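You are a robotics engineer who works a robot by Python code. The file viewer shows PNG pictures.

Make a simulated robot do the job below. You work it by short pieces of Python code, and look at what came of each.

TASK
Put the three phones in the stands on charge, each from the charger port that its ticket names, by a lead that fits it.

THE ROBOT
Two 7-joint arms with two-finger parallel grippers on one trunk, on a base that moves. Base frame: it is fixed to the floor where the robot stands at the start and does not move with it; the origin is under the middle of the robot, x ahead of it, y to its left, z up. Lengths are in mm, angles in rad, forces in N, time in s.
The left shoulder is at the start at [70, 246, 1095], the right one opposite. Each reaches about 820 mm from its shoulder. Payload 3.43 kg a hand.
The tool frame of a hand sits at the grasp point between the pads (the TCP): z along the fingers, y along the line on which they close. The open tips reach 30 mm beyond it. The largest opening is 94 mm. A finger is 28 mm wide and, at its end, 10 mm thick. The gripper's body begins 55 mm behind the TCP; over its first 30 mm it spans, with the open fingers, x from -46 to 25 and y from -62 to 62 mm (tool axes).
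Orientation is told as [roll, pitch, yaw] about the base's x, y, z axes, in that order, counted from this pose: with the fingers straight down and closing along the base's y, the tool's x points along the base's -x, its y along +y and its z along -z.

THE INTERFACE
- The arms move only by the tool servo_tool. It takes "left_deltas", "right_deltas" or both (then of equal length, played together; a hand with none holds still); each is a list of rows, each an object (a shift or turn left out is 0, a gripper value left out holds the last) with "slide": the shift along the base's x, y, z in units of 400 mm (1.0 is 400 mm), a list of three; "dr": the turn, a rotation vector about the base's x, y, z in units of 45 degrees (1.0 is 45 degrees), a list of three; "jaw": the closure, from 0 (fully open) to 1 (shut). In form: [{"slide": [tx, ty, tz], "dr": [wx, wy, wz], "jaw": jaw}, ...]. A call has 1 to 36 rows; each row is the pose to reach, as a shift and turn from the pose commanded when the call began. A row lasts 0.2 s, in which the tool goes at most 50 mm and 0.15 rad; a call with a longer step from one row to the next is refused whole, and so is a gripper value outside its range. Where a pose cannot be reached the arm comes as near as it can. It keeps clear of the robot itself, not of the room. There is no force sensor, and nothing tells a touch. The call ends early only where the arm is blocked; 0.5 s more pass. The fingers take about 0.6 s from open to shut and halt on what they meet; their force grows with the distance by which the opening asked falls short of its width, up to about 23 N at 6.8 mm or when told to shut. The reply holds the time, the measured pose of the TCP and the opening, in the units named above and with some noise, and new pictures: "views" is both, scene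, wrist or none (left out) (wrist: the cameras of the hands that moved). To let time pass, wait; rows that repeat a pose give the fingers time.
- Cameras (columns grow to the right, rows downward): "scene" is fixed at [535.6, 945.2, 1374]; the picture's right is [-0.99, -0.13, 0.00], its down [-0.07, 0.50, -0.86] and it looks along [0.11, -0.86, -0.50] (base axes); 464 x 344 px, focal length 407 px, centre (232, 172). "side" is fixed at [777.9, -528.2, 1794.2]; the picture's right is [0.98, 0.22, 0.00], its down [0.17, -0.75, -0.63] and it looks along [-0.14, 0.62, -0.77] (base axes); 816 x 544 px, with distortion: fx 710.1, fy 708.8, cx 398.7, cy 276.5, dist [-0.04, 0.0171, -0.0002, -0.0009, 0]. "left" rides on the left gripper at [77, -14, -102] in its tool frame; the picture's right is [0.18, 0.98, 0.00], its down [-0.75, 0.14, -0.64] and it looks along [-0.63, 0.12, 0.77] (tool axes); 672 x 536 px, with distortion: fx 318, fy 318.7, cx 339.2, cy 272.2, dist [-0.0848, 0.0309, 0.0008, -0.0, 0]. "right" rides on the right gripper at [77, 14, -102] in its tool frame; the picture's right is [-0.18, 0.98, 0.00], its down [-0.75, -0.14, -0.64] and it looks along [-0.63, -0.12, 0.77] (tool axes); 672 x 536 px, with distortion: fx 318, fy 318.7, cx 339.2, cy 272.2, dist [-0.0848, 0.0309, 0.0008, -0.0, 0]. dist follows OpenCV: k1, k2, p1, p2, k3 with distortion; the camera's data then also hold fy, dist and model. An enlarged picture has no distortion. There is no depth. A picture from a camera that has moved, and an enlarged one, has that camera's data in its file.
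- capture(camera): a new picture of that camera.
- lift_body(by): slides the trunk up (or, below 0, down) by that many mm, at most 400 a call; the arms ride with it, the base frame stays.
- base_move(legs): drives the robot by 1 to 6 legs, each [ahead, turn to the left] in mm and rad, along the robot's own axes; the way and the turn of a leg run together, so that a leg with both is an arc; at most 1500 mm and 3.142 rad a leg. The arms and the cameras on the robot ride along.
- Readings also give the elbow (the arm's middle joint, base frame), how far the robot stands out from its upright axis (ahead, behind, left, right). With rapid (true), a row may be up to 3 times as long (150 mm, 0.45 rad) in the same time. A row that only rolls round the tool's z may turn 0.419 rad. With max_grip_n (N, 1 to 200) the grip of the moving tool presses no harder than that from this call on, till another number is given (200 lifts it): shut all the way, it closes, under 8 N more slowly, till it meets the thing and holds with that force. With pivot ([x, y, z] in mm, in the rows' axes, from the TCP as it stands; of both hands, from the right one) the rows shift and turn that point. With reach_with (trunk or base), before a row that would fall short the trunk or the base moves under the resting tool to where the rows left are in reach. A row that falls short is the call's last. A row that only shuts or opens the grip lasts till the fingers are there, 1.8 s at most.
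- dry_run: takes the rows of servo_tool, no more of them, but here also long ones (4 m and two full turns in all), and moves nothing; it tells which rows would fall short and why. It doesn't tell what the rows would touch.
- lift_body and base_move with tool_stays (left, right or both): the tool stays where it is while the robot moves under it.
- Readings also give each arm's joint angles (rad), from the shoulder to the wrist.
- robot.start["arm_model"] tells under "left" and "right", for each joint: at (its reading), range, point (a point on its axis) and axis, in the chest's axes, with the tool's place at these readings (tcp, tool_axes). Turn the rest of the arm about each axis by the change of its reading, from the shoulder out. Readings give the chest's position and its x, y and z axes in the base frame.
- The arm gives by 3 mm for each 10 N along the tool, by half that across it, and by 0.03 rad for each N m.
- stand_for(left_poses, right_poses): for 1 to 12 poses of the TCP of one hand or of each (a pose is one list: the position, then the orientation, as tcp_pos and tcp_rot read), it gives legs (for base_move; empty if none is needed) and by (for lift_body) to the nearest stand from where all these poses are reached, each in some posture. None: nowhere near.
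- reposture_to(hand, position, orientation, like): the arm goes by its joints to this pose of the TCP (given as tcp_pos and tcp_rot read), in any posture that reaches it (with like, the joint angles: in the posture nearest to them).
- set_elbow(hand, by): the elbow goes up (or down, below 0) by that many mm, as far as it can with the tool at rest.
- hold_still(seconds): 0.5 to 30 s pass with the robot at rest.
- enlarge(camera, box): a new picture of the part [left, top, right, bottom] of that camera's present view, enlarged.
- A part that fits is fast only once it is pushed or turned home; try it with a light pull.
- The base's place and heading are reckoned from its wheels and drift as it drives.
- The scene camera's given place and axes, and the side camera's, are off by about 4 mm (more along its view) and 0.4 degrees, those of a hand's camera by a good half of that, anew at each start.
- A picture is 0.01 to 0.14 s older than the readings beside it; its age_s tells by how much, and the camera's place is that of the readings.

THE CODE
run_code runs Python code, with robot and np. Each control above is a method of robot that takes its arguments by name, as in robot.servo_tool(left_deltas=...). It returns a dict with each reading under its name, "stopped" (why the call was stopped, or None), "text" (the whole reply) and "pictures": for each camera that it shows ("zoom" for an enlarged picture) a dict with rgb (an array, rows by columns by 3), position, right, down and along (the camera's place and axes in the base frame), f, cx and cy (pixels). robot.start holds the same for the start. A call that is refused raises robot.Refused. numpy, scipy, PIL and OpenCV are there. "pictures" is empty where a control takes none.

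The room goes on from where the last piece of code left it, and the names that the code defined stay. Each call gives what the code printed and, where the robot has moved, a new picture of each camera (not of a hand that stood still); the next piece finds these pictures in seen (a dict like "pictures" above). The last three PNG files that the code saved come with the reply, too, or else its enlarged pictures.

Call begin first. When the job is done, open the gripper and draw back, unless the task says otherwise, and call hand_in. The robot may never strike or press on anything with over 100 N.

Request:
begin()

```text
The code runs in /workdir/runs/start0.
time_s: 0.0
left_tcp_pos: [394.4, 423.4, 1103.2]
left_tcp_rot: [0.001, -0.001, 0.0]
left_finger_gap: 94.0
left_joint angles: [2.96, -0.18, -0.66, 1.873, 0.693, -1.477, -0.298]
left_elbow: [146.9, 214.2, 1373.6]
right_tcp_pos: [501.0, -441.4, 1101.4]
right_tcp_rot: [0.0, 0.001, -0.001]
right_finger_gap: 94.2
right_joint angles: [2.623, -0.08, -0.681, 1.426, 0.866, -1.618, -0.19]
right_elbow: [232.5, -243.8, 1336.4]
trunk travel left (down, up): [-675.0, 165.0]
robot x, y, heading: [-1.2, -0.4, -0.001]
stands out: [549.0, 272.0, 485.0, 503.0]
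chest position: [0.4, -0.5, 1093.3]
chest axes: [[1.0, 0.0, -0.0001], [0.0, 1.0, 0.0], [0.0001, 0.0, 1.0]]
at 0 s; pictures: scene, right, left, side
```

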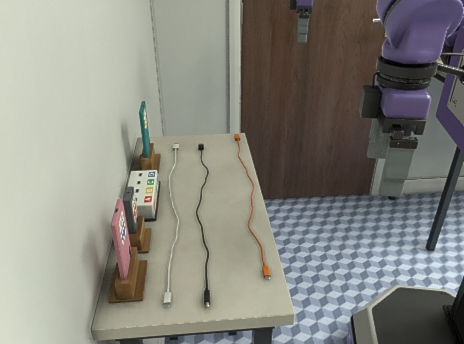

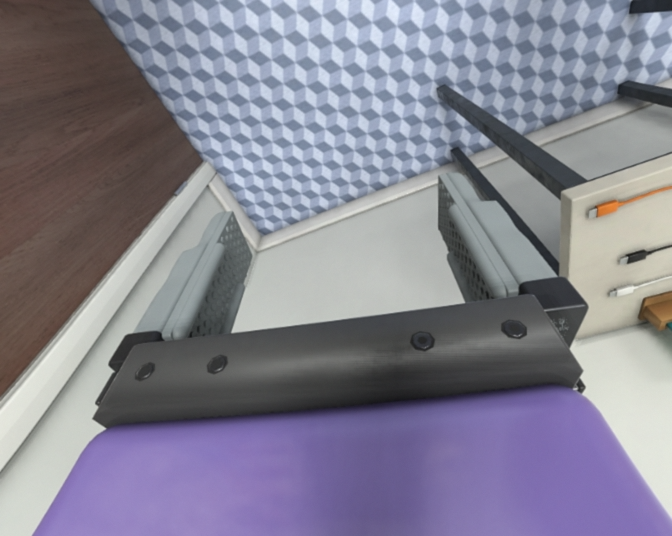

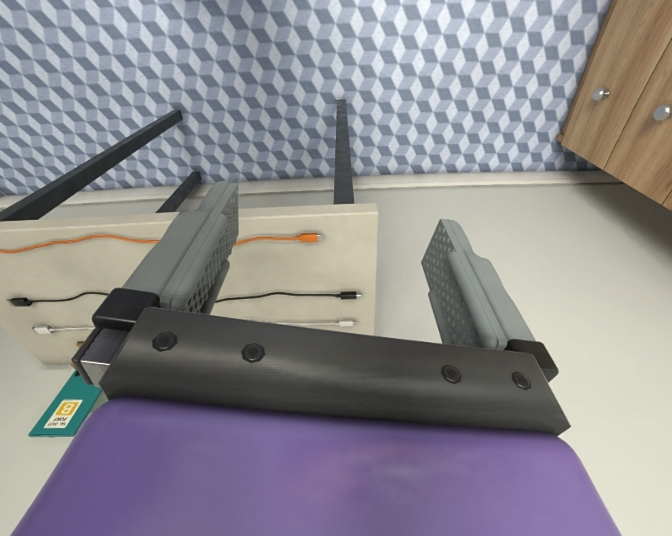

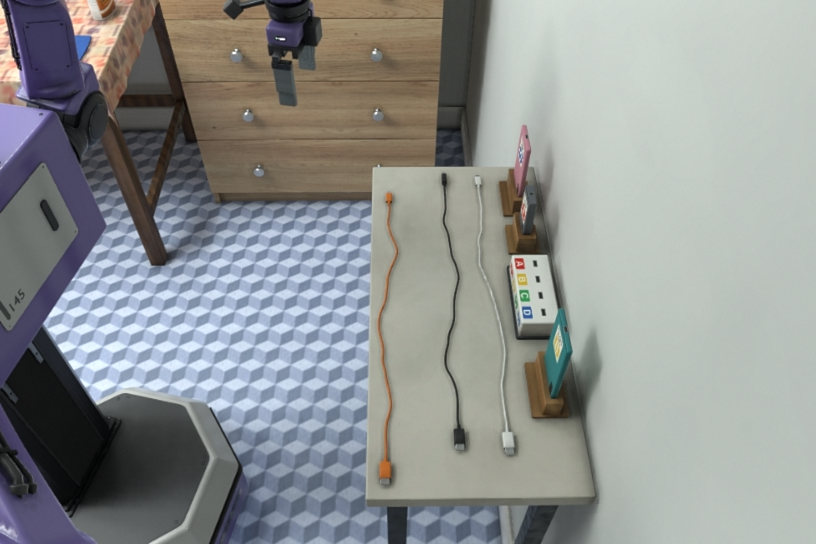

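```python
from PIL import Image
import cv2, json
print(robot.start.keys())
print({k:(v if k!='rgb' else v.shape) for k,v in robot.start['pictures']['side'].items()})
print(json.dumps(robot.start['arm_model'],default=lambda o:o.tolist()))
r=robot.enlarge(camera='side',box=[470,110,610,250]); Image.fromarray(r['pictures']['zoom']['rgb']).save('a.png')
print({k:(v if k!='rgb' else v.shape) for k,v in r['pictures']['zoom'].items()})
r=robot.enlarge(camera='side',box=[470,240,610,430]); Image.fromarray(r['pictures']['zoom']['rgb']).save('b.png')
r=robot.enlarge(camera='scene',box=[90,90,290,320]); Image.fromarray(r['pictures']['zoom']['rgb']).save('c.png')
```

```text
dict_keys(['stopped', 'text', 'time_s', 'left_tcp_pos', 'left_tcp_rot', 'left_finger_gap', 'left_joint angles', 'left_elbow', 'right_tcp_pos', 'right_tcp_rot', 'right_finger_gap', 'right_joint angles', 'right_elbow', 'trunk travel left (down, up)', 'robot x, y, heading', 'stands out', 'chest position', 'chest axes', 'pictures', 'arm_model'])
{'position': array([ 777.9, -528.2, 1794.2]), 'right': array([0.9756, 0.2197, 0.    ]), 'down': array([ 0.1697, -0.7537, -0.6349]), 'along': array([-0.1395,  0.6194, -0.7726]), 'f': 710.1, 'cx': 398.7, 'cy': 276.5, 'fy': 708.8, 'dist': array([-0.04  ,  0.0171, -0.0002, -0.0009,  0.    ]), 'model': 'radial', 'age_s': 0.098, 'rgb': (544, 816, 3)}
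{"left": {"at": [2.96008, -0.17907, -0.65921, 1.87204, 0.69307, -1.47568, -0.29915], "range": [[-1.15192, 2.96706], [-0.40143, 2.56563], [-2.56563, 2.56563], [0.03491, 2.51327], [-2.86234, 2.86234], [-2.86234, 2.86234], [-3.00197, 3.00197]], "point": [[69.9, 177.1, 0.1], [69.9, 246.3, 0.1], [85.3, 230.8, 84.1], [144.9, 212.6, 279.3], [232.8, 280.1, 272.0], [394.0, 423.0, 199.0], [394.0, 423.0, 144.0]], "axis": [[0.0, -1.0, 0.0], [-0.9836, 0.0, 0.1804], [-0.1775, 0.1781, -0.9679], [-0.577, 0.7779, 0.249], [-0.7086, -0.6284, 0.3209], [0.2546, -0.8276, 0.5002], [-0.0005, -0.0001, 1.0]], "slides": [false, false, false, false, false, false, false], "tcp": [394.1, 423.0, 9.0], "tool_axes": [[-1.0, 0.0004, -0.0005], [0.0004, 1.0, 0.0001], [0.0005, 0.0001, -1.0]]}, "right": {"at": [2.62253, -0.07941, -0.67998, 1.42663, 0.86656, -1.61809, -0.19007], "range": [[-1.15192, 2.96706], [-0.40143, 2.56563], [-2.56563, 2.56563], [0.03491, 2.51327], [-2.86234, 2.86234], [-2.86234, 2.86234], [-3.00197, 3.00197]], "point": [[69.9, -177.1, 0.1], [69.9, -246.3, 0.1], [112.8, -239.4, 75.3], [233.8, -241.9, 240.6], [327.0, -302.0, 244.5], [500.7, -440.5, 195.8], [500.8, -440.5, 140.8]], "axis": [[0.0, -1.0, 0.0], [0.8684, 0.0, -0.4959], [0.4944, 0.0794, 0.8656], [0.5154, 0.7751, -0.3654], [0.7638, -0.6089, -0.2143], [-0.1634, -0.8504, -0.5001], [0.0004, -0.0002, -1.0]], "slides": [false, false, false, false, false, false, false], "tcp": [500.8, -440.6, 5.8], "tool_axes": [[-1.0, -0.0001, -0.0004], [-0.0001, 1.0, -0.0002], [0.0004, -0.0002, -1.0]]}}
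{'position': array([ 777.9, -528.2, 1794.2]), 'right': array([0.9756, 0.2197, 0.    ]), 'down': array([ 0.1697, -0.7537, -0.6349]), 'along': array([-0.1395,  0.6194, -0.7726]), 'f': 2725.3, 'cx': -137.2, 'cy': 643.9, 'age_s': 0.098, 'rgb': (542, 816, 3)}
at 0 s; pictures: a.png, b.png, c.png
```

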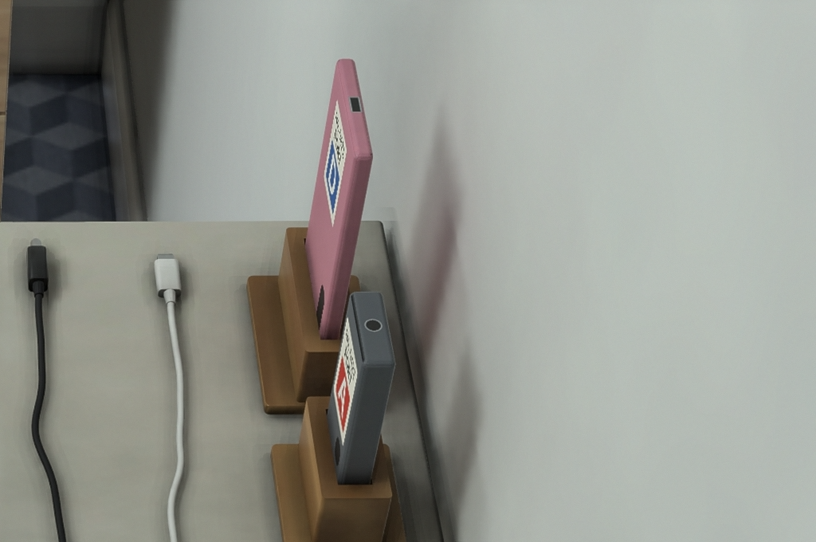

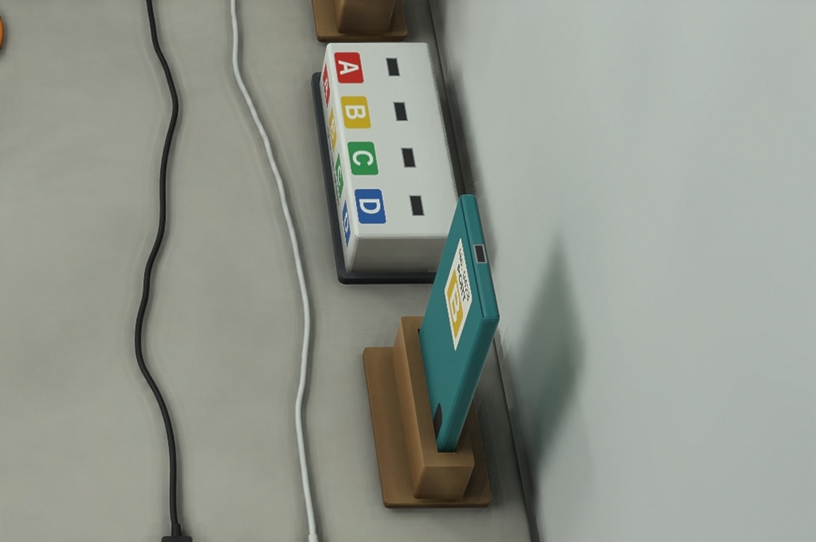

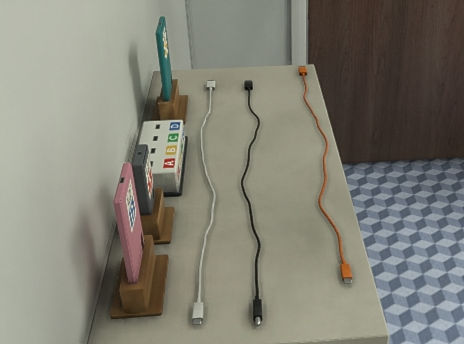

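```python
def zoom(cam,box):
    return robot.enlarge(camera=cam,box=list(map(int,box)))['pictures']['zoom']
def save(p,name): Image.fromarray(p['rgb'] if isinstance(p,dict) else p).save(name)
zs={}
zs['s1']=zoom('side',[370,150,506,240]); save(zs['s1'],'a.png')
zs['s2']=zoom('side',[370,410,530,500]); save(zs['s2'],'b.png')
zs['s3']=zoom('side',[490,295,626,385]); save(zs['s3'],'c.png')
```

```text
at 0 s; pictures: a.png, b.png, c.png
```

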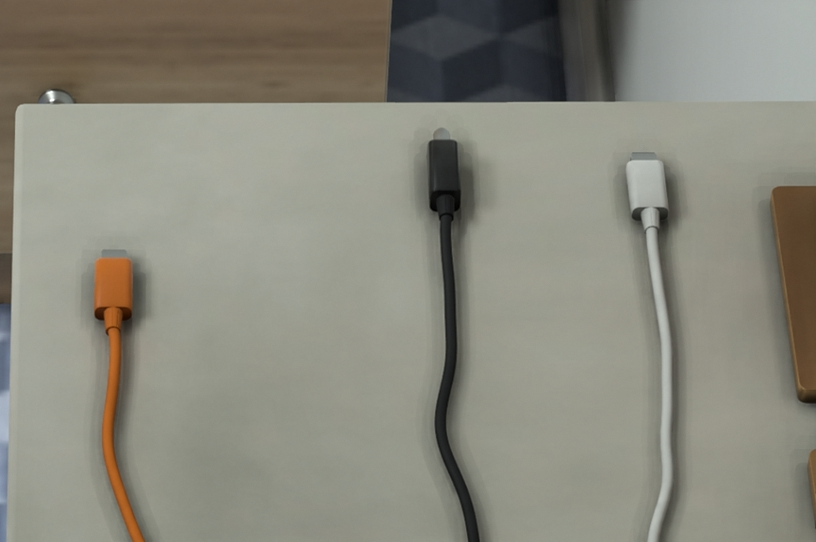

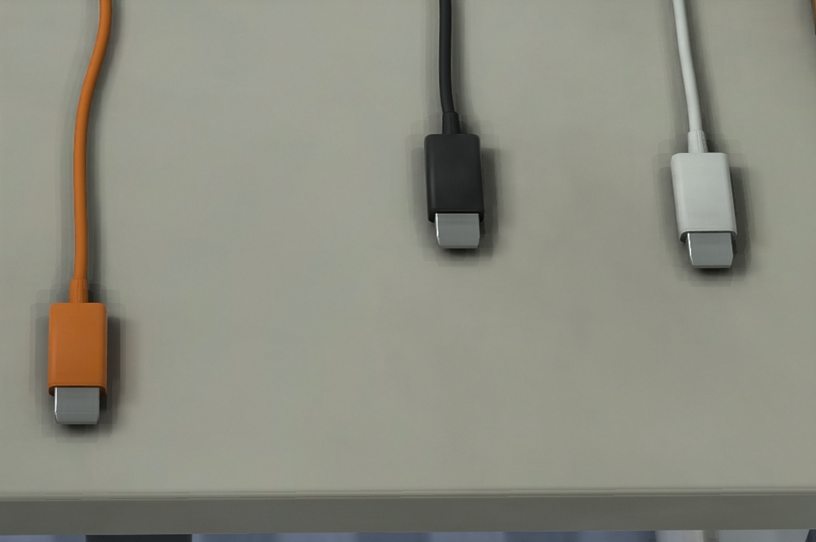

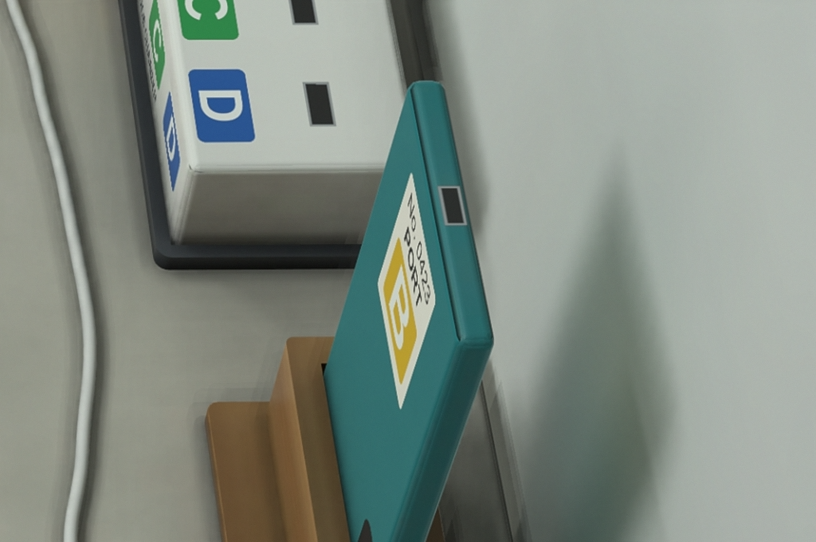

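```python
zs['c1']=zoom('scene',[150,250,280,320]); save(zs['c1'],'a.png')
zs['c2']=zoom('scene',[130,95,250,175]); save(zs['c2'],'b.png')
zs['c3']=zoom('scene',[90,160,190,240]); save(zs['c3'],'c.png')
```

```text
at 0 s; pictures: a.png, b.png, c.png
```

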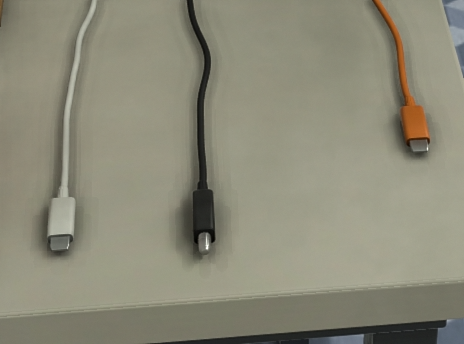

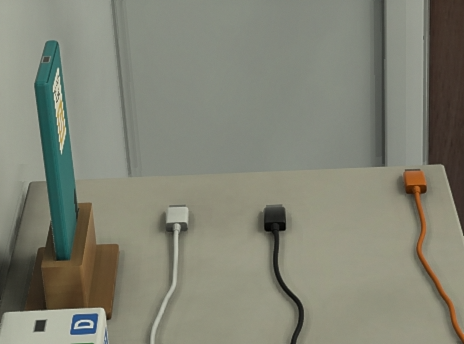

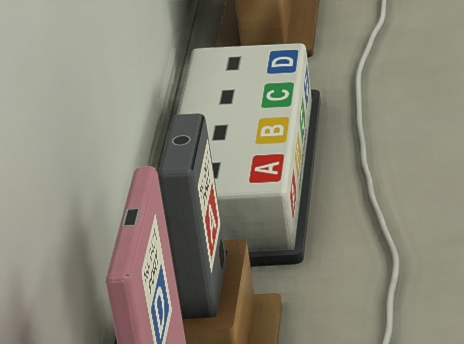

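```python
def ray(p,u,v):
    fx=p['f']; fy=p.get('fy',fx)
    if 'dist' in p and p['dist'] is not None:
        K=np.array([[fx,0,p['cx']],[0,fy,p['cy']],[0,0,1.]])
        x,y=cv2.undistortPointsIter(np.array([[[u,v]]],float),K,np.array(p['dist'],float),None,None,(cv2.TERM_CRITERIA_COUNT|cv2.TERM_CRITERIA_EPS,50,1e-9))[0,0]
    else:
        x=(u-p['cx'])/fx; y=(v-p['cy'])/fy
    d=np.array(p['along'])+x*np.array(p['right'])+y*np.array(p['down'])
    return np.array(p['position'],float),d/np.linalg.norm(d)
def proj(p,X):
    X=np.atleast_2d(np.array(X,float))-np.array(p['position'])
    c=np.stack([X@p['right'],X@p['down'],X@p['along']],1)
    x=c[:,0]/c[:,2]; y=c[:,1]/c[:,2]
    if 'dist' in p and p['dist'] is not None:
        k1,k2,p1,p2,k3=p['dist']; r2=x*x+y*y; s=1+k1*r2+k2*r2**2+k3*r2**3
        x,y=x*s+2*p1*x*y+p2*(r2+2*x*x), y*s+p1*(r2+2*y*y)+2*p2*x*y
    return np.stack([p['cx']+p['f']*x,p['cy']+p.get('fy',p['f'])*y],1).squeeze()
def tri(*obs):
    A=np.zeros((3,3));b=np.zeros(3);rs=[]
    for p,u,v in obs:
        o,d=ray(p,u,v); M=np.eye(3)-np.outer(d,d); A+=M; b+=M@o; rs.append((o,M))
    X=np.linalg.solve(A,b)
    return X,[round(float(np.linalg.norm(M@(X-o))),2) for o,M in rs]
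def onz(p,u,v,z):
    o,d=ray(p,u,v); return o+d*(z-o[2])/d[2]
np.set_printoptions(precision=2,suppress=True,linewidth=160)
S=robot.start['pictures']
print('orange L',tri((zs['s1'],114,283),(zs['c1'],415,122)))
print('black L',tri((zs['s1'],443,168),(zs['c1'],204,210)))
print('white L',tri((zs['s1'],647,184),(zs['c1'],61,215)))
print('orange R',tri((zs['s2'],78,345),(zs['c2'],415,177)))
print('black R',tri((zs['s2'],454,172),(zs['c2'],275,214)))
print('white R',tri((zs['s2'],703,192),(zs['c2'],177,214)))
print('teal port',tri((zs['s3'],453,205),(zs['c2'],46,59)))
print('D port',tri((zs['s3'],319,103),(zs['c3'],233,63)))
zs['s4']=zoom('side',[470,110,606,200]); save(zs['s4'],'a.png')
zs['s5']=zoom('side',[470,170,606,260]); save(zs['s5'],'b.png')
zs['s6']=zoom('side',[470,245,606,335]); save(zs['s6'],'c.png')
```

```text
orange L (array([546.78, 407.49, 858.2 ]), [1.83, 1.83])
black L (array([639.15, 479.25, 860.68]), [1.15, 1.15])
white L (array([704.22, 488.63, 858.4 ]), [0.93, 0.93])
orange R (array([ 664.49, -126.39,  863.91]), [3.85, 3.85])
black R (array([756.79, -52.95, 863.58]), [3.13, 3.13])
white R (array([826.53, -43.81, 863.74]), [2.7, 2.7])
teal port (array([ 873.81,   53.81, 1017.25]), [2.15, 2.15])
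D port (array([852.64, 171.35, 894.78]), [1.74, 1.74])
at 0 s; pictures: a.png, b.png, c.png
```

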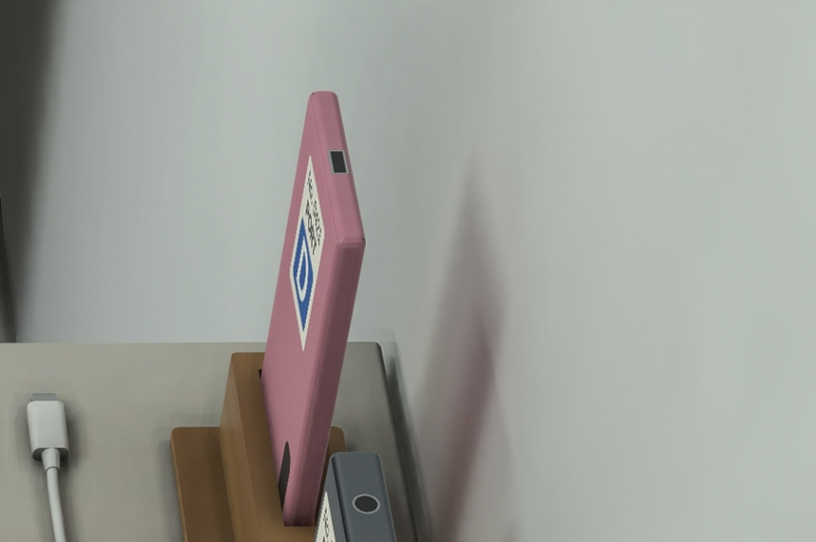

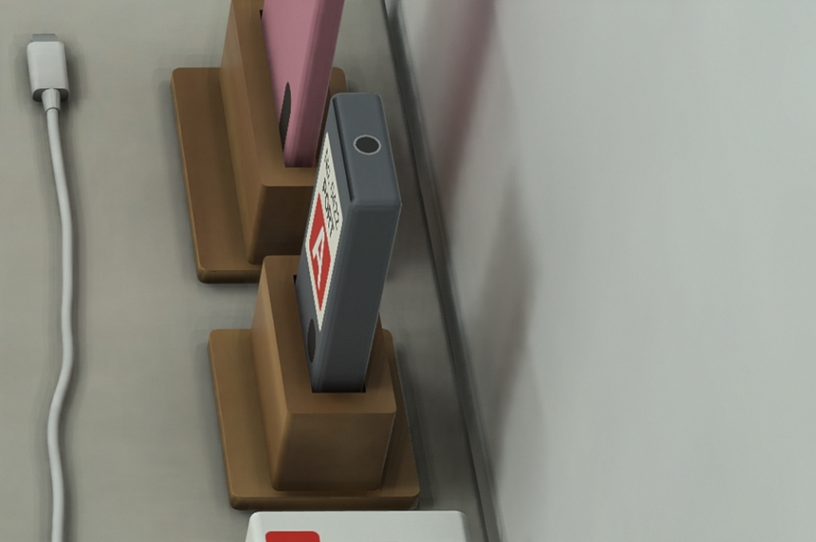

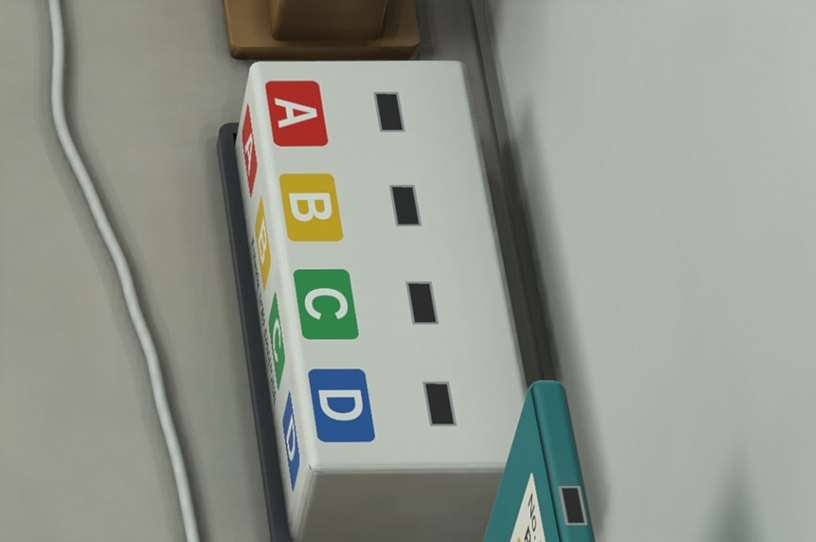

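```python
print('pink port',tri((zs['s4'],338,161),(zs['c3'],131,217)))
print('grey port',tri((zs['s5'],367,144),(zs['c3'],181,140)))
print('A',tri((zs['s6'],388,111),(zs['c3'],214,170)))
print('B',tri((zs['s6'],405,205),(zs['c3'],220,132)))
print('C',tri((zs['s6'],422,302),(zs['c3'],227,97)))
print('D',tri((zs['s6'],439,403),(zs['c3'],233,63)))
print('table FL',tri((S['side'],373,167),(S['scene'],294,313)))
print('table BL',tri((S['side'],534,167),(S['scene'],92,330)))
print('table FR',tri((S['side'],366,499),(S['scene'],244,133)))
print('table BR',tri((S['side'],595,496),(S['scene'],137,137)))
for n,(u,v) in dict(FL=(373,167),BL=(534,167),FR=(366,499),BR=(595,496)).items(): print(n,onz(S['side'],u,v,850))
print(robot.start['stands out'])
```

```text
pink port (array([ 780.87,  458.38, 1004.45]), [0.88, 0.88])
grey port (array([804.32, 355.91, 969.17]), [1.22, 1.22])
A (array([829.24, 270.31, 894.16]), [1.79, 1.79])
B (array([837.32, 237.31, 894.31]), [1.65, 1.65])
C (array([844.93, 204.48, 894.3 ]), [1.82, 1.82])
D (array([852.62, 171.29, 894.73]), [1.7, 1.7])
table FL (array([496.38, 488.87, 851.99]), [0.62, 0.62])
table BL (array([804.84, 560.1 , 850.1 ]), [2.11, 2.11])
table FR (array([ 648.48, -169.77,  855.47]), [2.97, 2.97])
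table BR (array([956.03, -98.37, 857.16]), [0.68, 0.68])
FL [496.42 490.96 850.  ]
BL [806.82 561.43 850.  ]
FR [ 650.71 -167.37  850.  ]
BR [958.07 -94.83 850.  ]
[549.0, 272.0, 485.0, 503.0]
at 0 s; pictures: none, as the robot has not moved
```

```python
from scipy.spatial.transform import Rotation as Rot
from scipy.optimize import least_squares
AM=robot.start['arm_model']
R0=np.diag([-1.,1.,-1.])
def rpy2R(r): return Rot.from_euler('xyz',r).as_matrix()@R0
def R2rpy(R): return Rot.from_matrix(R@R0.T).as_euler('xyz')
def rotm(ax,a):
    ax=np.array(ax,float); ax/=np.linalg.norm(ax); K=np.array([[0,-ax[2],ax[1]],[ax[2],0,-ax[0]],[-ax[1],ax[0],0]])
    return np.eye(3)+np.sin(a)*K+(1-np.cos(a))*K@K
def fk(h,q,full=False):
    m=AM[h]; R=np.eye(3); t=np.zeros(3); pts=[];axs=[]
    for i in range(7):
        p=np.array(m['point'][i]); a=np.array(m['axis'][i])
        pts.append(R@p+t); axs.append(R@a)
        Ri=rotm(a,q[i]-m['at'][i]); t=R@(p-Ri@p)+t; R=R@Ri
    P=R@np.array(m['tcp'])+t; RT=R@np.array(m['tool_axes']).T
    return (P,RT,np.array(pts),np.array(axs)) if full else (P,RT)
def ik(h,P,R,q0,iters=80):
    rg=np.array(AM[h]['range']); q=np.array(q0,float)
    for _ in range(iters):
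        p,r,pts,axs=fk(h,q,True)
        e=np.r_[(P-p)/300,Rot.from_matrix(R@r.T).as_rotvec()]
        if np.linalg.norm(e)<1e-3: break
        J=np.vstack([np.cross(axs,p-pts).T/300,axs.T])
        dq=J.T@np.linalg.solve(J@J.T+0.003*np.eye(6),e)
        s=np.abs(dq).max()
        if s>0.3: dq*=0.3/s
        q=np.clip(q+dq,rg[:,0]+0.03,rg[:,1]-0.03)
    return q,np.linalg.norm(e)
PSI=0.228
U=np.array([np.cos(PSI),np.sin(PSI),0]); V=np.array([-np.sin(PSI),np.cos(PSI),0]); Z=np.array([0,0,1.])
def T(X): X=np.array(X); return np.array([X@U,X@V,X@Z])
for uv in [(243,470),(207,403),(222,530)]:
    print([T(onz(S['side'],*uv,z)) for z in (100,200,250)])
print(tri((S['side'],207,404),(S['scene'],397,287)))
for uv in [(352,316),(397,287)]:
    print([T(onz(S['scene'],*uv,z)) for z in (100,200,250)])
def toolR(a,n,th):
    z=np.cos(th)*a-np.sin(th)*n; x=np.sin(th)*a+np.cos(th)*n
    return np.stack([x,np.cross(z,x),z],1)
ex,ey,ez=np.eye(3)
th=np.radians(45)
tasks={'oR':([619,-273,885],-ey,ez),'bR':([725,-223,885],-ey,ez),'wR':([795,-229,885],-ey,ez),
'oL':([625,273,885],ey,ez),'bL':([731,322,885],ey,ez),'wL':([796,317,885],ey,ez),
'A':([845,76,930],-ez,-ex),'D':([845,-26,930],-ez,-ex),'pink':([840,270,1050],-ez,-ex),'grey':([840,165,1010],-ez,-ex),'teal':([840,-145,1060],-ez,-ex)}
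for bu,cz in [(150,1093),(220,1093),(220,1200)]:
  print('base',bu,cz)
  for h in ['left','right']:
    for k,(P,a,n) in tasks.items():
        q,e=ik(h,np.array(P)-[bu,0,cz],toolR(a,n,th),AM[h]['at'])
        print(h,k,round(e,3),q,fk(h,q,True)[2][3]+[bu,0,cz])
```

```text
[array([249.33,  69.27, 100.  ]), array([272.3 ,  24.44, 200.  ]), array([283.78,   2.02, 250.  ])]
[array([126.79, 262.06, 100.  ]), array([156.99, 205.85, 200.  ]), array([172.09, 177.74, 250.  ])]
[array([218.63, -84.05, 100.  ]), array([ 243.4 , -119.83,  200.  ]), array([ 255.79, -137.73,  250.  ])]
(array([214.52,  83.58, 523.44]), [26.73, 26.73])
[array([ 169.13, -227.64,  100.  ]), array([ 213.58, -147.01,  200.  ]), array([ 235.8 , -106.69,  250.  ])]
[array([ -70.59, -354.63,  100.  ]), array([  -7.33, -264.03,  200.  ]), array([  24.3 , -218.72,  250.  ])]
base 150 1093
left oR 0.05 [ 1.98 -0.37  0.79  1.13  0.32 -0.5   2.09] [ 468.91  121.66 1177.81]
left bR 0.05 [ 1.76 -0.37  0.64  0.65  0.45 -0.91  2.09] [ 483.03  124.64 1119.13]
left wR 0.444 [ 1.49 -0.37  0.05  0.06  0.98 -1.23  2.23] [ 485.75  139.85 1041.06]
left oL 0.001 [ 2.45 -0.37  0.07  1.84 -0.38 -1.07 -0.49] [ 414.59  139.17 1281.07]
left bL 0.001 [ 2.15 -0.37 -0.25  1.38 -0.14 -1.13 -0.82] [ 463.53  147.97 1218.37]
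left wL 0.001 [ 1.91 -0.33 -0.4   0.93  0.06 -1.35 -0.89] [ 491.    163.11 1158.68]
left A 0.157 [ 2.31 -0.37 -0.01  1.38 -0.05 -0.17  0.6 ] [ 438.81  141.37 1253.66]
left D 0.015 [ 2.16 -0.37  0.35  1.11 -0.9  -0.56  1.43] [ 456.46  131.75 1218.14]
left pink 0.0 [ 2.55 -0.19 -0.25  1.52  0.98 -0.43 -0.59] [ 404.04  197.88 1313.24]
left grey 0.002 [ 2.5  -0.37 -0.12  1.51  0.82 -0.3  -0.3 ] [ 405.32  144.65 1293.1 ]
left teal 0.343 [ 1.9  -0.37  1.03  0.36 -1.07 -1.29  1.3 ] [ 471.43  117.44 1162.7 ]
right oR 0.001 [ 2.46 -0.37  0.08  1.87 -0.39 -1.06 -0.48] [ 411.91 -138.87 1283.66]
right bR 0.001 [ 2.16 -0.37  0.03  1.29 -0.21 -1.4  -0.53] [ 460.03 -140.41 1218.99]
right wR 0.001 [ 1.87 -0.37 -0.21  0.79  0.01 -1.59 -0.67] [ 488.34 -146.86 1145.75]
right oL 0.051 [ 1.96 -0.37  0.79  1.1   0.3  -0.52  2.1 ] [ 470.43 -121.61 1173.18]
right bL 0.647 [ 1.46 -0.37  0.57  0.06  0.36 -1.12  2.35] [ 479.58 -126.33 1039.28]
right wL 0.826 [ 1.66 -0.37 -0.02  0.36  1.05 -0.98  2.16] [ 491.46 -141.69 1087.38]
right A 0.021 [ 2.01 -0.37  0.53  0.9  -1.01 -0.79  1.49] [ 469.85 -127.11 1182.78]
right D 0.091 [ 2.26 -0.37  0.16  1.27 -0.66 -0.34  1.22] [ 444.79 -136.76 1241.92]
right pink 1.009 [ 1.79 -0.37  0.57  0.06 -0.61 -1.36  1.37] [ 482.85 -126.31 1127.46]
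right grey 0.471 [ 1.78 -0.37  1.08  0.32 -1.24 -1.25  1.35] [ 477.47 -116.8  1133.27]
right teal 0.002 [ 2.58 -0.37 -0.09  1.45  0.59 -0.42 -0.  ] [ 389.24 -143.58 1306.39]
base 220 1093
left oR 0.076 [ 2.16 -0.37  0.82  1.43  0.57 -0.29  1.85] [ 519.42  121.01 1220.93]
left bR 0.005 [ 2.06 -0.37  0.6   1.17  0.76 -0.62  1.78] [ 534.47  125.6  1194.77]
left wR 0.072 [ 1.73 -0.37  0.69  0.6   0.38 -0.93  2.13] [ 553.26  123.7  1111.21]
left oL 0.001 [ 2.6  -0.37  0.18  2.12 -0.47 -0.99 -0.37] [ 452.82  136.17 1307.68]
left bL 0.001 [ 2.35 -0.37 -0.11  1.73 -0.33 -0.99 -0.69] [ 503.51  144.31 1262.47]
left wL 0.001 [ 2.17 -0.37 -0.22  1.4  -0.16 -1.13 -0.8 ] [ 531.06  147.27 1222.52]
left A 0.22 [ 2.54 -0.37  0.1   1.73  1.13 -0.   -0.58] [ 466.36  138.6  1297.99]
left D 0.286 [ 2.46 -0.37  0.3   1.5  -0.9  -0.34  1.62] [ 479.35  133.1  1282.86]
left pink 0.0 [ 2.77 -0.15 -0.16  1.84  1.02 -0.3  -0.79] [ 420.35  208.83 1350.57]
left grey 0.0 [ 2.73 -0.37 -0.01  1.84  1.1  -0.18 -0.65] [ 425.65  141.44 1328.24]
left teal 0.015 [ 2.26 -0.37  0.87  0.97 -0.92 -1.15  1.59] [ 503.92  120.06 1244.67]
right oR 0.001 [ 2.61 -0.37  0.19  2.14 -0.47 -0.98 -0.36] [ 450.12 -135.85 1309.56]
right bR 0.001 [ 2.36 -0.37  0.15  1.65 -0.32 -1.27 -0.42] [ 499.29 -137.04 1263.21]
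right wR 0.001 [ 2.17 -0.37  0.01  1.31 -0.21 -1.38 -0.55] [ 529.71 -140.83 1219.93]
right oL 0.073 [ 2.14 -0.37  0.81  1.41  0.54 -0.31  1.87] [ 521.18 -121.07 1217.8 ]
right bL 0.347 [ 1.58 -0.37  1.13  0.56 -0.37 -0.85  2.49] [ 550.03 -116.14 1082.39]
right wL 0.642 [ 1.44 -0.37  0.76  0.06  0.18 -1.14  2.35] [ 547.18 -122.2  1037.13]
right A 0.024 [ 2.27 -0.37  0.57  1.32 -1.16 -0.71  1.81] [ 508.56 -126.36 1243.18]
right D 0.399 [ 2.54 -0.37  0.11  1.65  0.11 -0.08  0.6 ] [ 466.26 -138.15 1297.85]
right pink 0.893 [ 1.85 -0.37  1.32  0.34 -1.36 -1.49  1.58] [ 541.05 -114.38 1158.25]
right grey 0.047 [ 2.06 -0.37  0.99  0.91 -1.18 -1.23  1.7 ] [ 527.72 -117.98 1201.27]
right teal 0.004 [ 2.82 -0.37  0.03  1.78  0.63 -0.3  -0.11] [ 402.96 -140.32 1339.49]
base 220 1200
left oR 0.158 [ 1.81 -0.37  0.73  1.28  0.54 -0.18  1.62] [ 550.11  122.79 1241.95]
left bR 0.021 [ 1.72 -0.37  0.58  0.99  0.59 -0.53  1.7 ] [ 554.49  125.96 1215.15]
left wR 0.343 [ 1.34 -0.37  0.61  0.22  0.33 -0.99  2.04] [ 541.08  125.47 1116.28]
left oL 0.001 [ 2.22 -0.37  0.12  1.97 -0.71 -0.9  -0.1 ] [ 521.61  137.83 1338.87]
left bL 0.001 [ 2.04 -0.37 -0.16  1.59 -0.44 -0.89 -0.53] [ 545.59  145.7  1296.11]
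left wL 0.001 [ 1.87 -0.37 -0.29  1.25 -0.21 -1.04 -0.7 ] [ 558.79  149.12 1254.58]
left A 0.0 [ 2.19 -0.28  0.25  1.62  0.83  0.43 -0.79] [ 532.43  160.4  1336.17]
left D 0.001 [ 2.08 -0.37  0.42  1.38  1.22  0.6  -1.26] [ 535.35  129.97 1304.68]
left pink 0.0 [ 2.56  0.25  0.08  1.88  0.81  0.2  -1.12] [ 469.33  314.53 1418.88]
left grey 0.0 [ 2.42  0.01  0.24  1.84  0.8   0.35 -0.95] [ 501.88  243.34 1399.53]
left teal 0.019 [ 2.06 -0.37  0.85  1.04 -1.23 -1.07  1.8 ] [ 530.11  120.43 1305.8 ]
right oR 0.001 [ 2.23 -0.37  0.13  1.99 -0.72 -0.9  -0.08] [ 520.61 -137.56 1340.35]
right bR 0.001 [ 2.05 -0.37  0.1   1.51 -0.47 -1.18 -0.27] [ 542.39 -138.41 1296.69]
right wR 0.001 [ 1.87 -0.37 -0.05  1.14 -0.3  -1.3  -0.46] [ 556.96 -142.46 1251.26]
right oL 0.154 [ 1.8  -0.37  0.73  1.26  0.48 -0.2   1.67] [ 550.6  -122.78 1238.88]
right bL 0.585 [ 1.29 -0.37  1.09  0.32 -0.42 -0.82  2.29] [ 535.78 -116.62 1113.78]
right wL 0.854 [ 1.44 -0.37  0.22  0.36  0.68 -0.81  2.05] [ 551.44 -135.14 1137.13]
right A 0.001 [ 1.95 -0.37  0.56  1.21  1.21  0.77 -1.48] [ 544.57 -126.48 1274.32]
right D 0.001 [ 2.16 -0.37  0.3   1.52  1.09  0.45 -0.98] [ 527.48 -133.12 1324.47]
right pink 0.868 [ 1.61 -0.37  1.31  0.4  -1.64 -1.39  1.67] [ 549.37 -114.44 1203.96]
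right grey 0.125 [ 1.85 -0.37  0.91  0.91 -1.4  -1.13  1.84] [ 545.84 -119.39 1255.88]
right teal 0.0 [ 2.58 -0.19  0.16  1.83  1.21  0.14 -1.05] [ 464.92 -185.86 1424.68]
at 0 s; pictures: none, as the robot has not moved
```

```python
rng=np.random.default_rng(0)
def bestik(h,P,R,n=8):
    rg=np.array(AM[h]['range']); out=[]
    for i in range(n):
        q0=np.array([2.3,0,0,1.4,0,-1,0])+rng.normal(size=7)*np.array([.3,.3,.6,.3,1,.3,1])
        q,e=ik(h,P,R,np.clip(q0,rg[:,0]+.05,rg[:,1]-.05),50)
        if e<2e-3 and q[5]<0:
            m=min((q-rg[:,0]).min(),(rg[:,1]-q).min(),abs(q[5])*.5)
            out.append((m,q))
    out.sort(key=lambda x:-x[0])
    return out[0] if out else (None,None)
th=np.radians(38)
import time
t0=time.time()
for bu,bv,cz in [(230,0,1093),(290,0,1093),(290,0,1000),(290,0,1200)]:
  print('base',bu,bv,cz)
  for h,ks in [('right',['oR','bR','wR','A','D']),('left',['oL','bL','wL','pink','grey','teal'])]:
    for k in ks:
        P,a,n=tasks[k]
        m,q=bestik(h,np.array(P)-[bu,bv,cz],toolR(a,n,th))
        print(' ',h,k,None if m is None else (round(m,2),q))
print(time.time()-t0)
save(zoom('side',[215,0,375,110]),'a.png')
save(zoom('scene',[330,0,464,210]),'b.png')
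```

```text
base 230 0 1093
  right oR (np.float64(0.37), array([ 2.37,  0.16,  0.46,  2.14, -0.79, -1.67,  0.29]))
  right bR (np.float64(0.34), array([ 2.22, -0.06,  0.44,  1.65, -0.63, -1.71,  0.03]))
  right wR (np.float64(0.44), array([ 1.75,  0.29,  1.02,  1.32, -0.86, -2.43,  0.3 ]))
  right A (np.float64(0.45), array([ 1.54,  0.05,  1.57,  1.28, -1.75, -1.62,  1.8 ]))
  right D (np.float64(0.45), array([ 2.19,  0.11,  0.78,  1.58, -1.41, -0.91,  1.76]))
  left oL (np.float64(0.4), array([ 2.43,  0.03,  0.4 ,  2.12, -0.76, -1.53,  0.17]))
  left bL (np.float64(0.76), array([ 2.16,  0.38,  0.53,  1.75, -0.94, -1.89,  0.1 ]))
  left wL (np.float64(0.59), array([ 1.82,  0.5 ,  0.95,  1.43, -1.04, -2.27,  0.11]))
  left pink (np.float64(0.22), array([ 2.75,  0.45,  0.26,  1.8 , -0.87, -0.61,  0.85]))
  left grey (np.float64(0.31), array([ 2.6 ,  0.28,  0.44,  1.8 , -1.11, -0.62,  1.29]))
  left teal None
base 290 0 1093
  right oR (np.float64(0.17), array([ 1.94,  0.71,  0.91,  2.34, -0.56, -2.65,  1.09]))
  right bR (np.float64(0.37), array([ 2.32, -0.03,  0.48,  1.89, -0.64, -1.67,  0.16]))
  right wR (np.float64(0.58), array([ 1.93,  0.32,  0.86,  1.62, -0.77, -2.29,  0.39]))
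  right A (np.float64(0.03), array([ 2.44, -0.37,  0.64,  1.54, -1.  , -0.7 ,  1.79]))
  right D None
  left oL (np.float64(0.19), array([ 2.46,  0.11,  0.47,  2.32, -0.78, -1.58,  0.36]))
  left bL (np.float64(0.51), array([ 2.34,  0.26,  0.37,  2.  , -0.92, -1.66,  0.13]))
  left wL (np.float64(0.61), array([ 2.23,  0.21,  0.38,  1.72, -0.87, -1.69, -0.02]))
  left pink (np.float64(0.36), array([ 2.61,  1.02,  0.71,  2.04, -1.31, -1.18,  1.28]))
  left grey (np.float64(0.1), array([ 2.86,  0.  ,  0.24,  2.04, -0.79, -0.3 ,  1.07]))
  left teal None
base 290 0 1000
  right oR (np.float64(0.12), array([ 2.79,  0.19,  0.52,  2.39, -0.55, -1.73,  0.18]))
  right bR (np.float64(0.43), array([ 2.53,  0.07,  0.56,  1.94, -0.49, -1.87,  0.11]))
  right wR (np.float64(0.49), array([ 2.37,  0.09,  0.56,  1.66, -0.55, -1.97,  0.03]))
  right A (np.float64(0.03), array([ 2.67, -0.37,  0.63,  1.51, -0.55, -0.75,  1.43]))
  right D (np.float64(0.39), array([ 2.58,  0.09,  0.73,  1.8 , -1.08, -0.86,  1.66]))
  left oL (np.float64(0.14), array([ 2.45,  0.6 ,  0.77,  2.37, -0.45, -2.38,  0.7 ]))
  left bL (np.float64(0.47), array([ 2.37,  0.64,  0.68,  2.04, -0.72, -2.32,  0.34]))
  left wL (np.float64(0.58), array([ 2.38,  0.36,  0.52,  1.77, -0.77, -1.98, -0.01]))
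  left pink None
  left grey None
  left teal (np.float64(0.06), array([ 2.54, -0.34,  0.93,  1.02, -0.5 , -1.35,  1.5 ]))
base 290 0 1200
  right oR (np.float64(0.07), array([ 2.2 , -0.33,  0.27,  2.16, -0.86, -1.1 ,  0.31]))
  right bR (np.float64(0.46), array([ 1.92,  0.06,  0.55,  1.74, -0.88, -1.77,  0.38]))
  right wR (np.float64(0.49), array([ 1.81,  0.09,  0.59,  1.45, -0.9 , -1.85,  0.22]))
  right A None
  right D (np.float64(0.03), array([ 2.31, -0.37,  0.38,  1.76, -1.74, -0.43,  2.38]))
  left oL (np.float64(0.22), array([ 2.15, -0.18,  0.31,  2.14, -0.93, -1.25,  0.4 ]))
  left bL (np.float64(0.65), array([ 2.  ,  0.25,  0.38,  1.84, -1.09, -1.62,  0.26]))
  left wL (np.float64(0.42), array([ 1.97,  0.02,  0.24,  1.56, -0.92, -1.42, -0.03]))
  left pink None
  left grey None
  left teal (np.float64(0.03), array([ 2.26, -0.37,  0.86,  1.3 , -1.03, -1.04,  1.84]))
11.798859119415283
at 0 s; pictures: a.png, b.png
```

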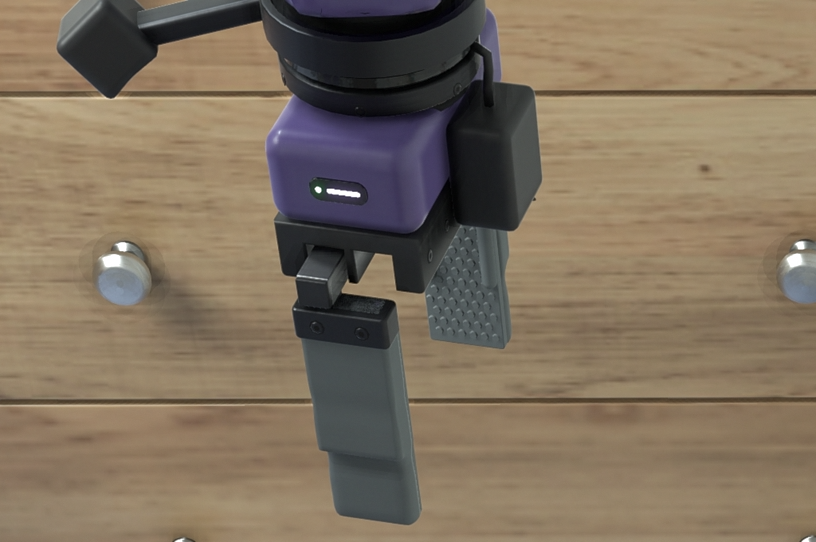

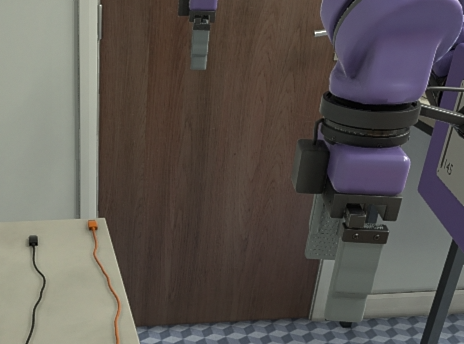

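```python
r=robot.base_move(legs=[[0,0.229],[240,0]])
print(r['text'])
```

```text
time_s: 3.3
left_tcp_pos: [529.2, 559.0, 1104.2]
left_tcp_rot: [0.0, -0.001, 0.229]
left_finger_gap: 94.0
left_joint angles: [2.96, -0.178, -0.66, 1.871, 0.693, -1.477, -0.298]
left_elbow: [334.3, 295.5, 1375.0]
right_tcp_pos: [829.3, -258.7, 1100.0]
right_tcp_rot: [0.0, 0.0, 0.228]
right_finger_gap: 94.2
right_joint angles: [2.623, -0.079, -0.679, 1.426, 0.866, -1.618, -0.19]
right_elbow: [526.3, -128.0, 1333.1]
trunk travel left (down, up): [-675.0, 165.0]
robot x, y, heading: [242.2, 58.3, 0.232]
stands out: [548.0, 272.0, 485.0, 503.0]
chest position: [242.0, 56.2, 1094.8]
chest axes: [[0.9739, 0.227, 0.0006], [-0.227, 0.9739, 0.0], [-0.0006, -0.0001, 1.0]]
at 3 s; pictures: scene, right, left, side
```

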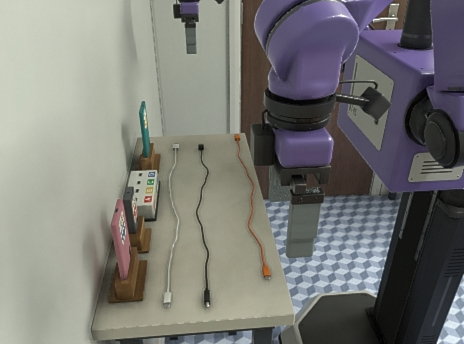

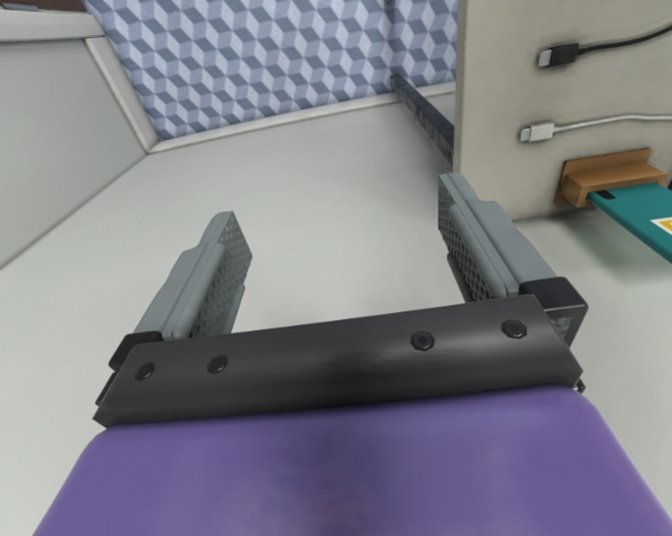

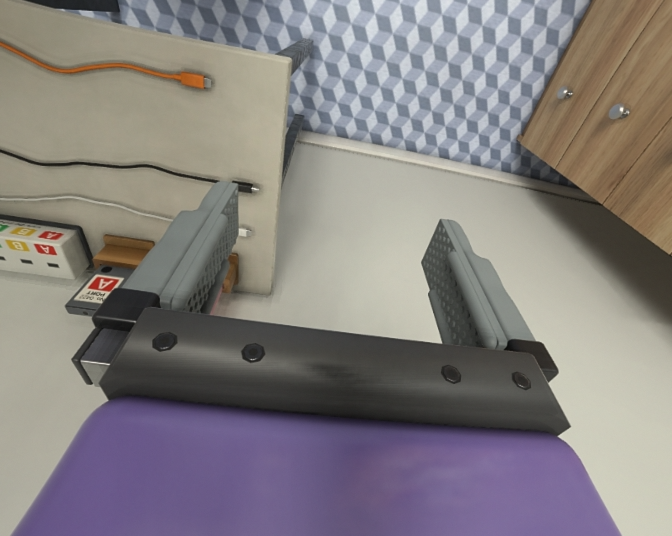

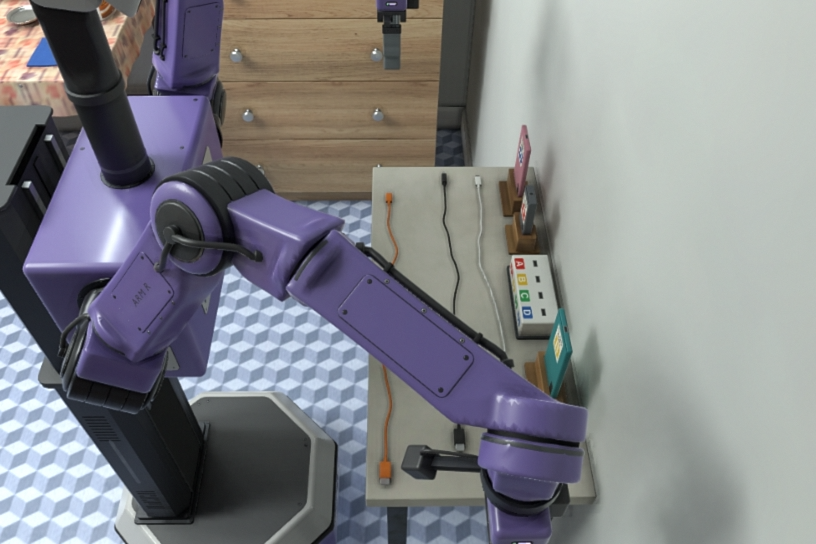

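```python
TB=np.stack([U,V,Z],1)   # table -> base
def B(x): return TB@np.array(x,float)
L=r
def upd(r):
    global L
    L=r
    if r.get('stopped'): print('STOPPED:',r['stopped'])
    return r
def pose(h,r=None):
    r=r or L
    return TB.T@np.array(r[h+'_tcp_pos']), TB.T@rpy2R(r[h+'_tcp_rot'])
CMD={h:pose(h) for h in ('left','right')}
def mkrows(P0,R0_,wps,step=40,rstep=0.12):
    rows=[];Pp,Rp=P0,R0_; poses=[]
    for P,R in wps:
        P=np.array(P,float); w=Rot.from_matrix(R@Rp.T).as_rotvec()
        n=max(1,int(np.ceil(np.linalg.norm(P-Pp)/step)),int(np.ceil(np.linalg.norm(w)/rstep)))
        for i in range(1,n+1):
            poses.append((Pp+(P-Pp)*i/n,Rot.from_rotvec(w*i/n).as_matrix()@Rp))
        Pp,Rp=P,R
    return poses
def torows(P0,R0_,poses,jaw=None):
    rows=[]
    for P,R in poses:
        d={'slide':(TB@(P-P0)/400).tolist(),'dr':(TB@Rot.from_matrix(R@R0_.T).as_rotvec()/(np.pi/4)).tolist()}
        if jaw is not None: d['jaw']=float(jaw)
        rows.append(d)
    return rows
def path(h,wps,jaw=None,step=40,rstep=0.12,hold=1,**kw):
    poses=mkrows(*CMD[h],wps,step,rstep); poses+= [poses[-1]]*hold
    while poses:
        ch,poses=poses[:36],poses[36:]
        r=upd(robot.servo_tool(**{h+'_deltas':torows(*CMD[h],ch,jaw)},**kw))
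        CMD[h]=ch[-1]
        P,R=pose(h); e=np.linalg.norm(P-CMD[h][0]); er=np.linalg.norm(Rot.from_matrix(R@CMD[h][1].T).as_rotvec())
        if r['stopped'] or e>6 or er>0.05:
            print('short?',e,er,r['text']); CMD[h]=(P,R); return False
    return True
def go(h,P=None,R=None,**kw):
    return path(h,[(CMD[h][0] if P is None else P,CMD[h][1] if R is None else R)],**kw)
def rel(h,d,**kw): return go(h,CMD[h][0]+np.array(d,float),**kw)
def dry(h,wps):
    rows=torows(*CMD[h],[(np.array(P,float),R) for P,R in wps])
    return robot.dry_run(**{h+'_deltas':rows})['text']
def st(h):
    P,R=pose(h); print(h,'P',P,'err',P-CMD[h][0],'rerr(deg)',np.degrees(Rot.from_matrix(R@CMD[h][1].T).as_rotvec()),'gap',L[h+'_finger_gap'],'q',np.array(L[h+'_joint angles']),'chest',T(L['chest position']))
def tp(p):
    q=dict(p)
    for k in('position','right','down','along'): q[k]=TB.T@np.array(p[k],float)
    return q
def cap(cam):
    r=robot.capture(camera=cam); p=tp(r['pictures'][cam]); p['r']={k:v for k,v in r.items() if k!='pictures'}; p['cam']=cam; return p
def zm(cam,box):
    r=robot.enlarge(camera=cam,box=[int(round(b)) for b in box]); p=tp(r['pictures']['zoom']); p['r']={k:v for k,v in r.items() if k!='pictures'}; p['cam']=cam; return p
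print(dry('right',[([760,-200,1080],R0),([770,20,1040],R0)]))
path('right',[([760,-200,1090],R0),([770,20,1050],R0)]); st('right')
p=cap('right'); print(p['r'].keys(), p['r']['text'])
for i in range(4):
    r=robot.hold_still(seconds=0.5); print(r['right_tcp_pos'],r['right_tcp_rot'],r['robot x, y, heading'],r['chest position'])
```

```text
every row is in reach
right P [ 770.     18.02 1051.9 ] err [ 0.   -1.98  1.9 ] rerr(deg) [-0.11 -0.    0.  ] gap 94.2 q [ 2.54 -0.23  0.54  1.23  0.31 -1.52  1.05] chest [ 248.86   -0.36 1094.8 ]
dict_keys(['stopped', 'text', 'taken']) taken
[746.1, 191.8, 1051.9] [0.0, 0.0, 0.228] [242.2, 58.3, 0.232] [240.8, 55.2, 1094.8]
[746.2, 191.8, 1052.0] [0.0, 0.0, 0.228] [242.2, 58.3, 0.232] [240.8, 55.3, 1094.8]
[746.2, 191.9, 1051.9] [0.0, 0.0, 0.228] [242.2, 58.3, 0.232] [240.8, 55.4, 1094.8]
[746.2, 191.9, 1051.9] [0.0, 0.0, 0.228] [242.2, 58.3, 0.232] [240.8, 55.4, 1094.8]
at 8 s; pictures: scene, right, side
```

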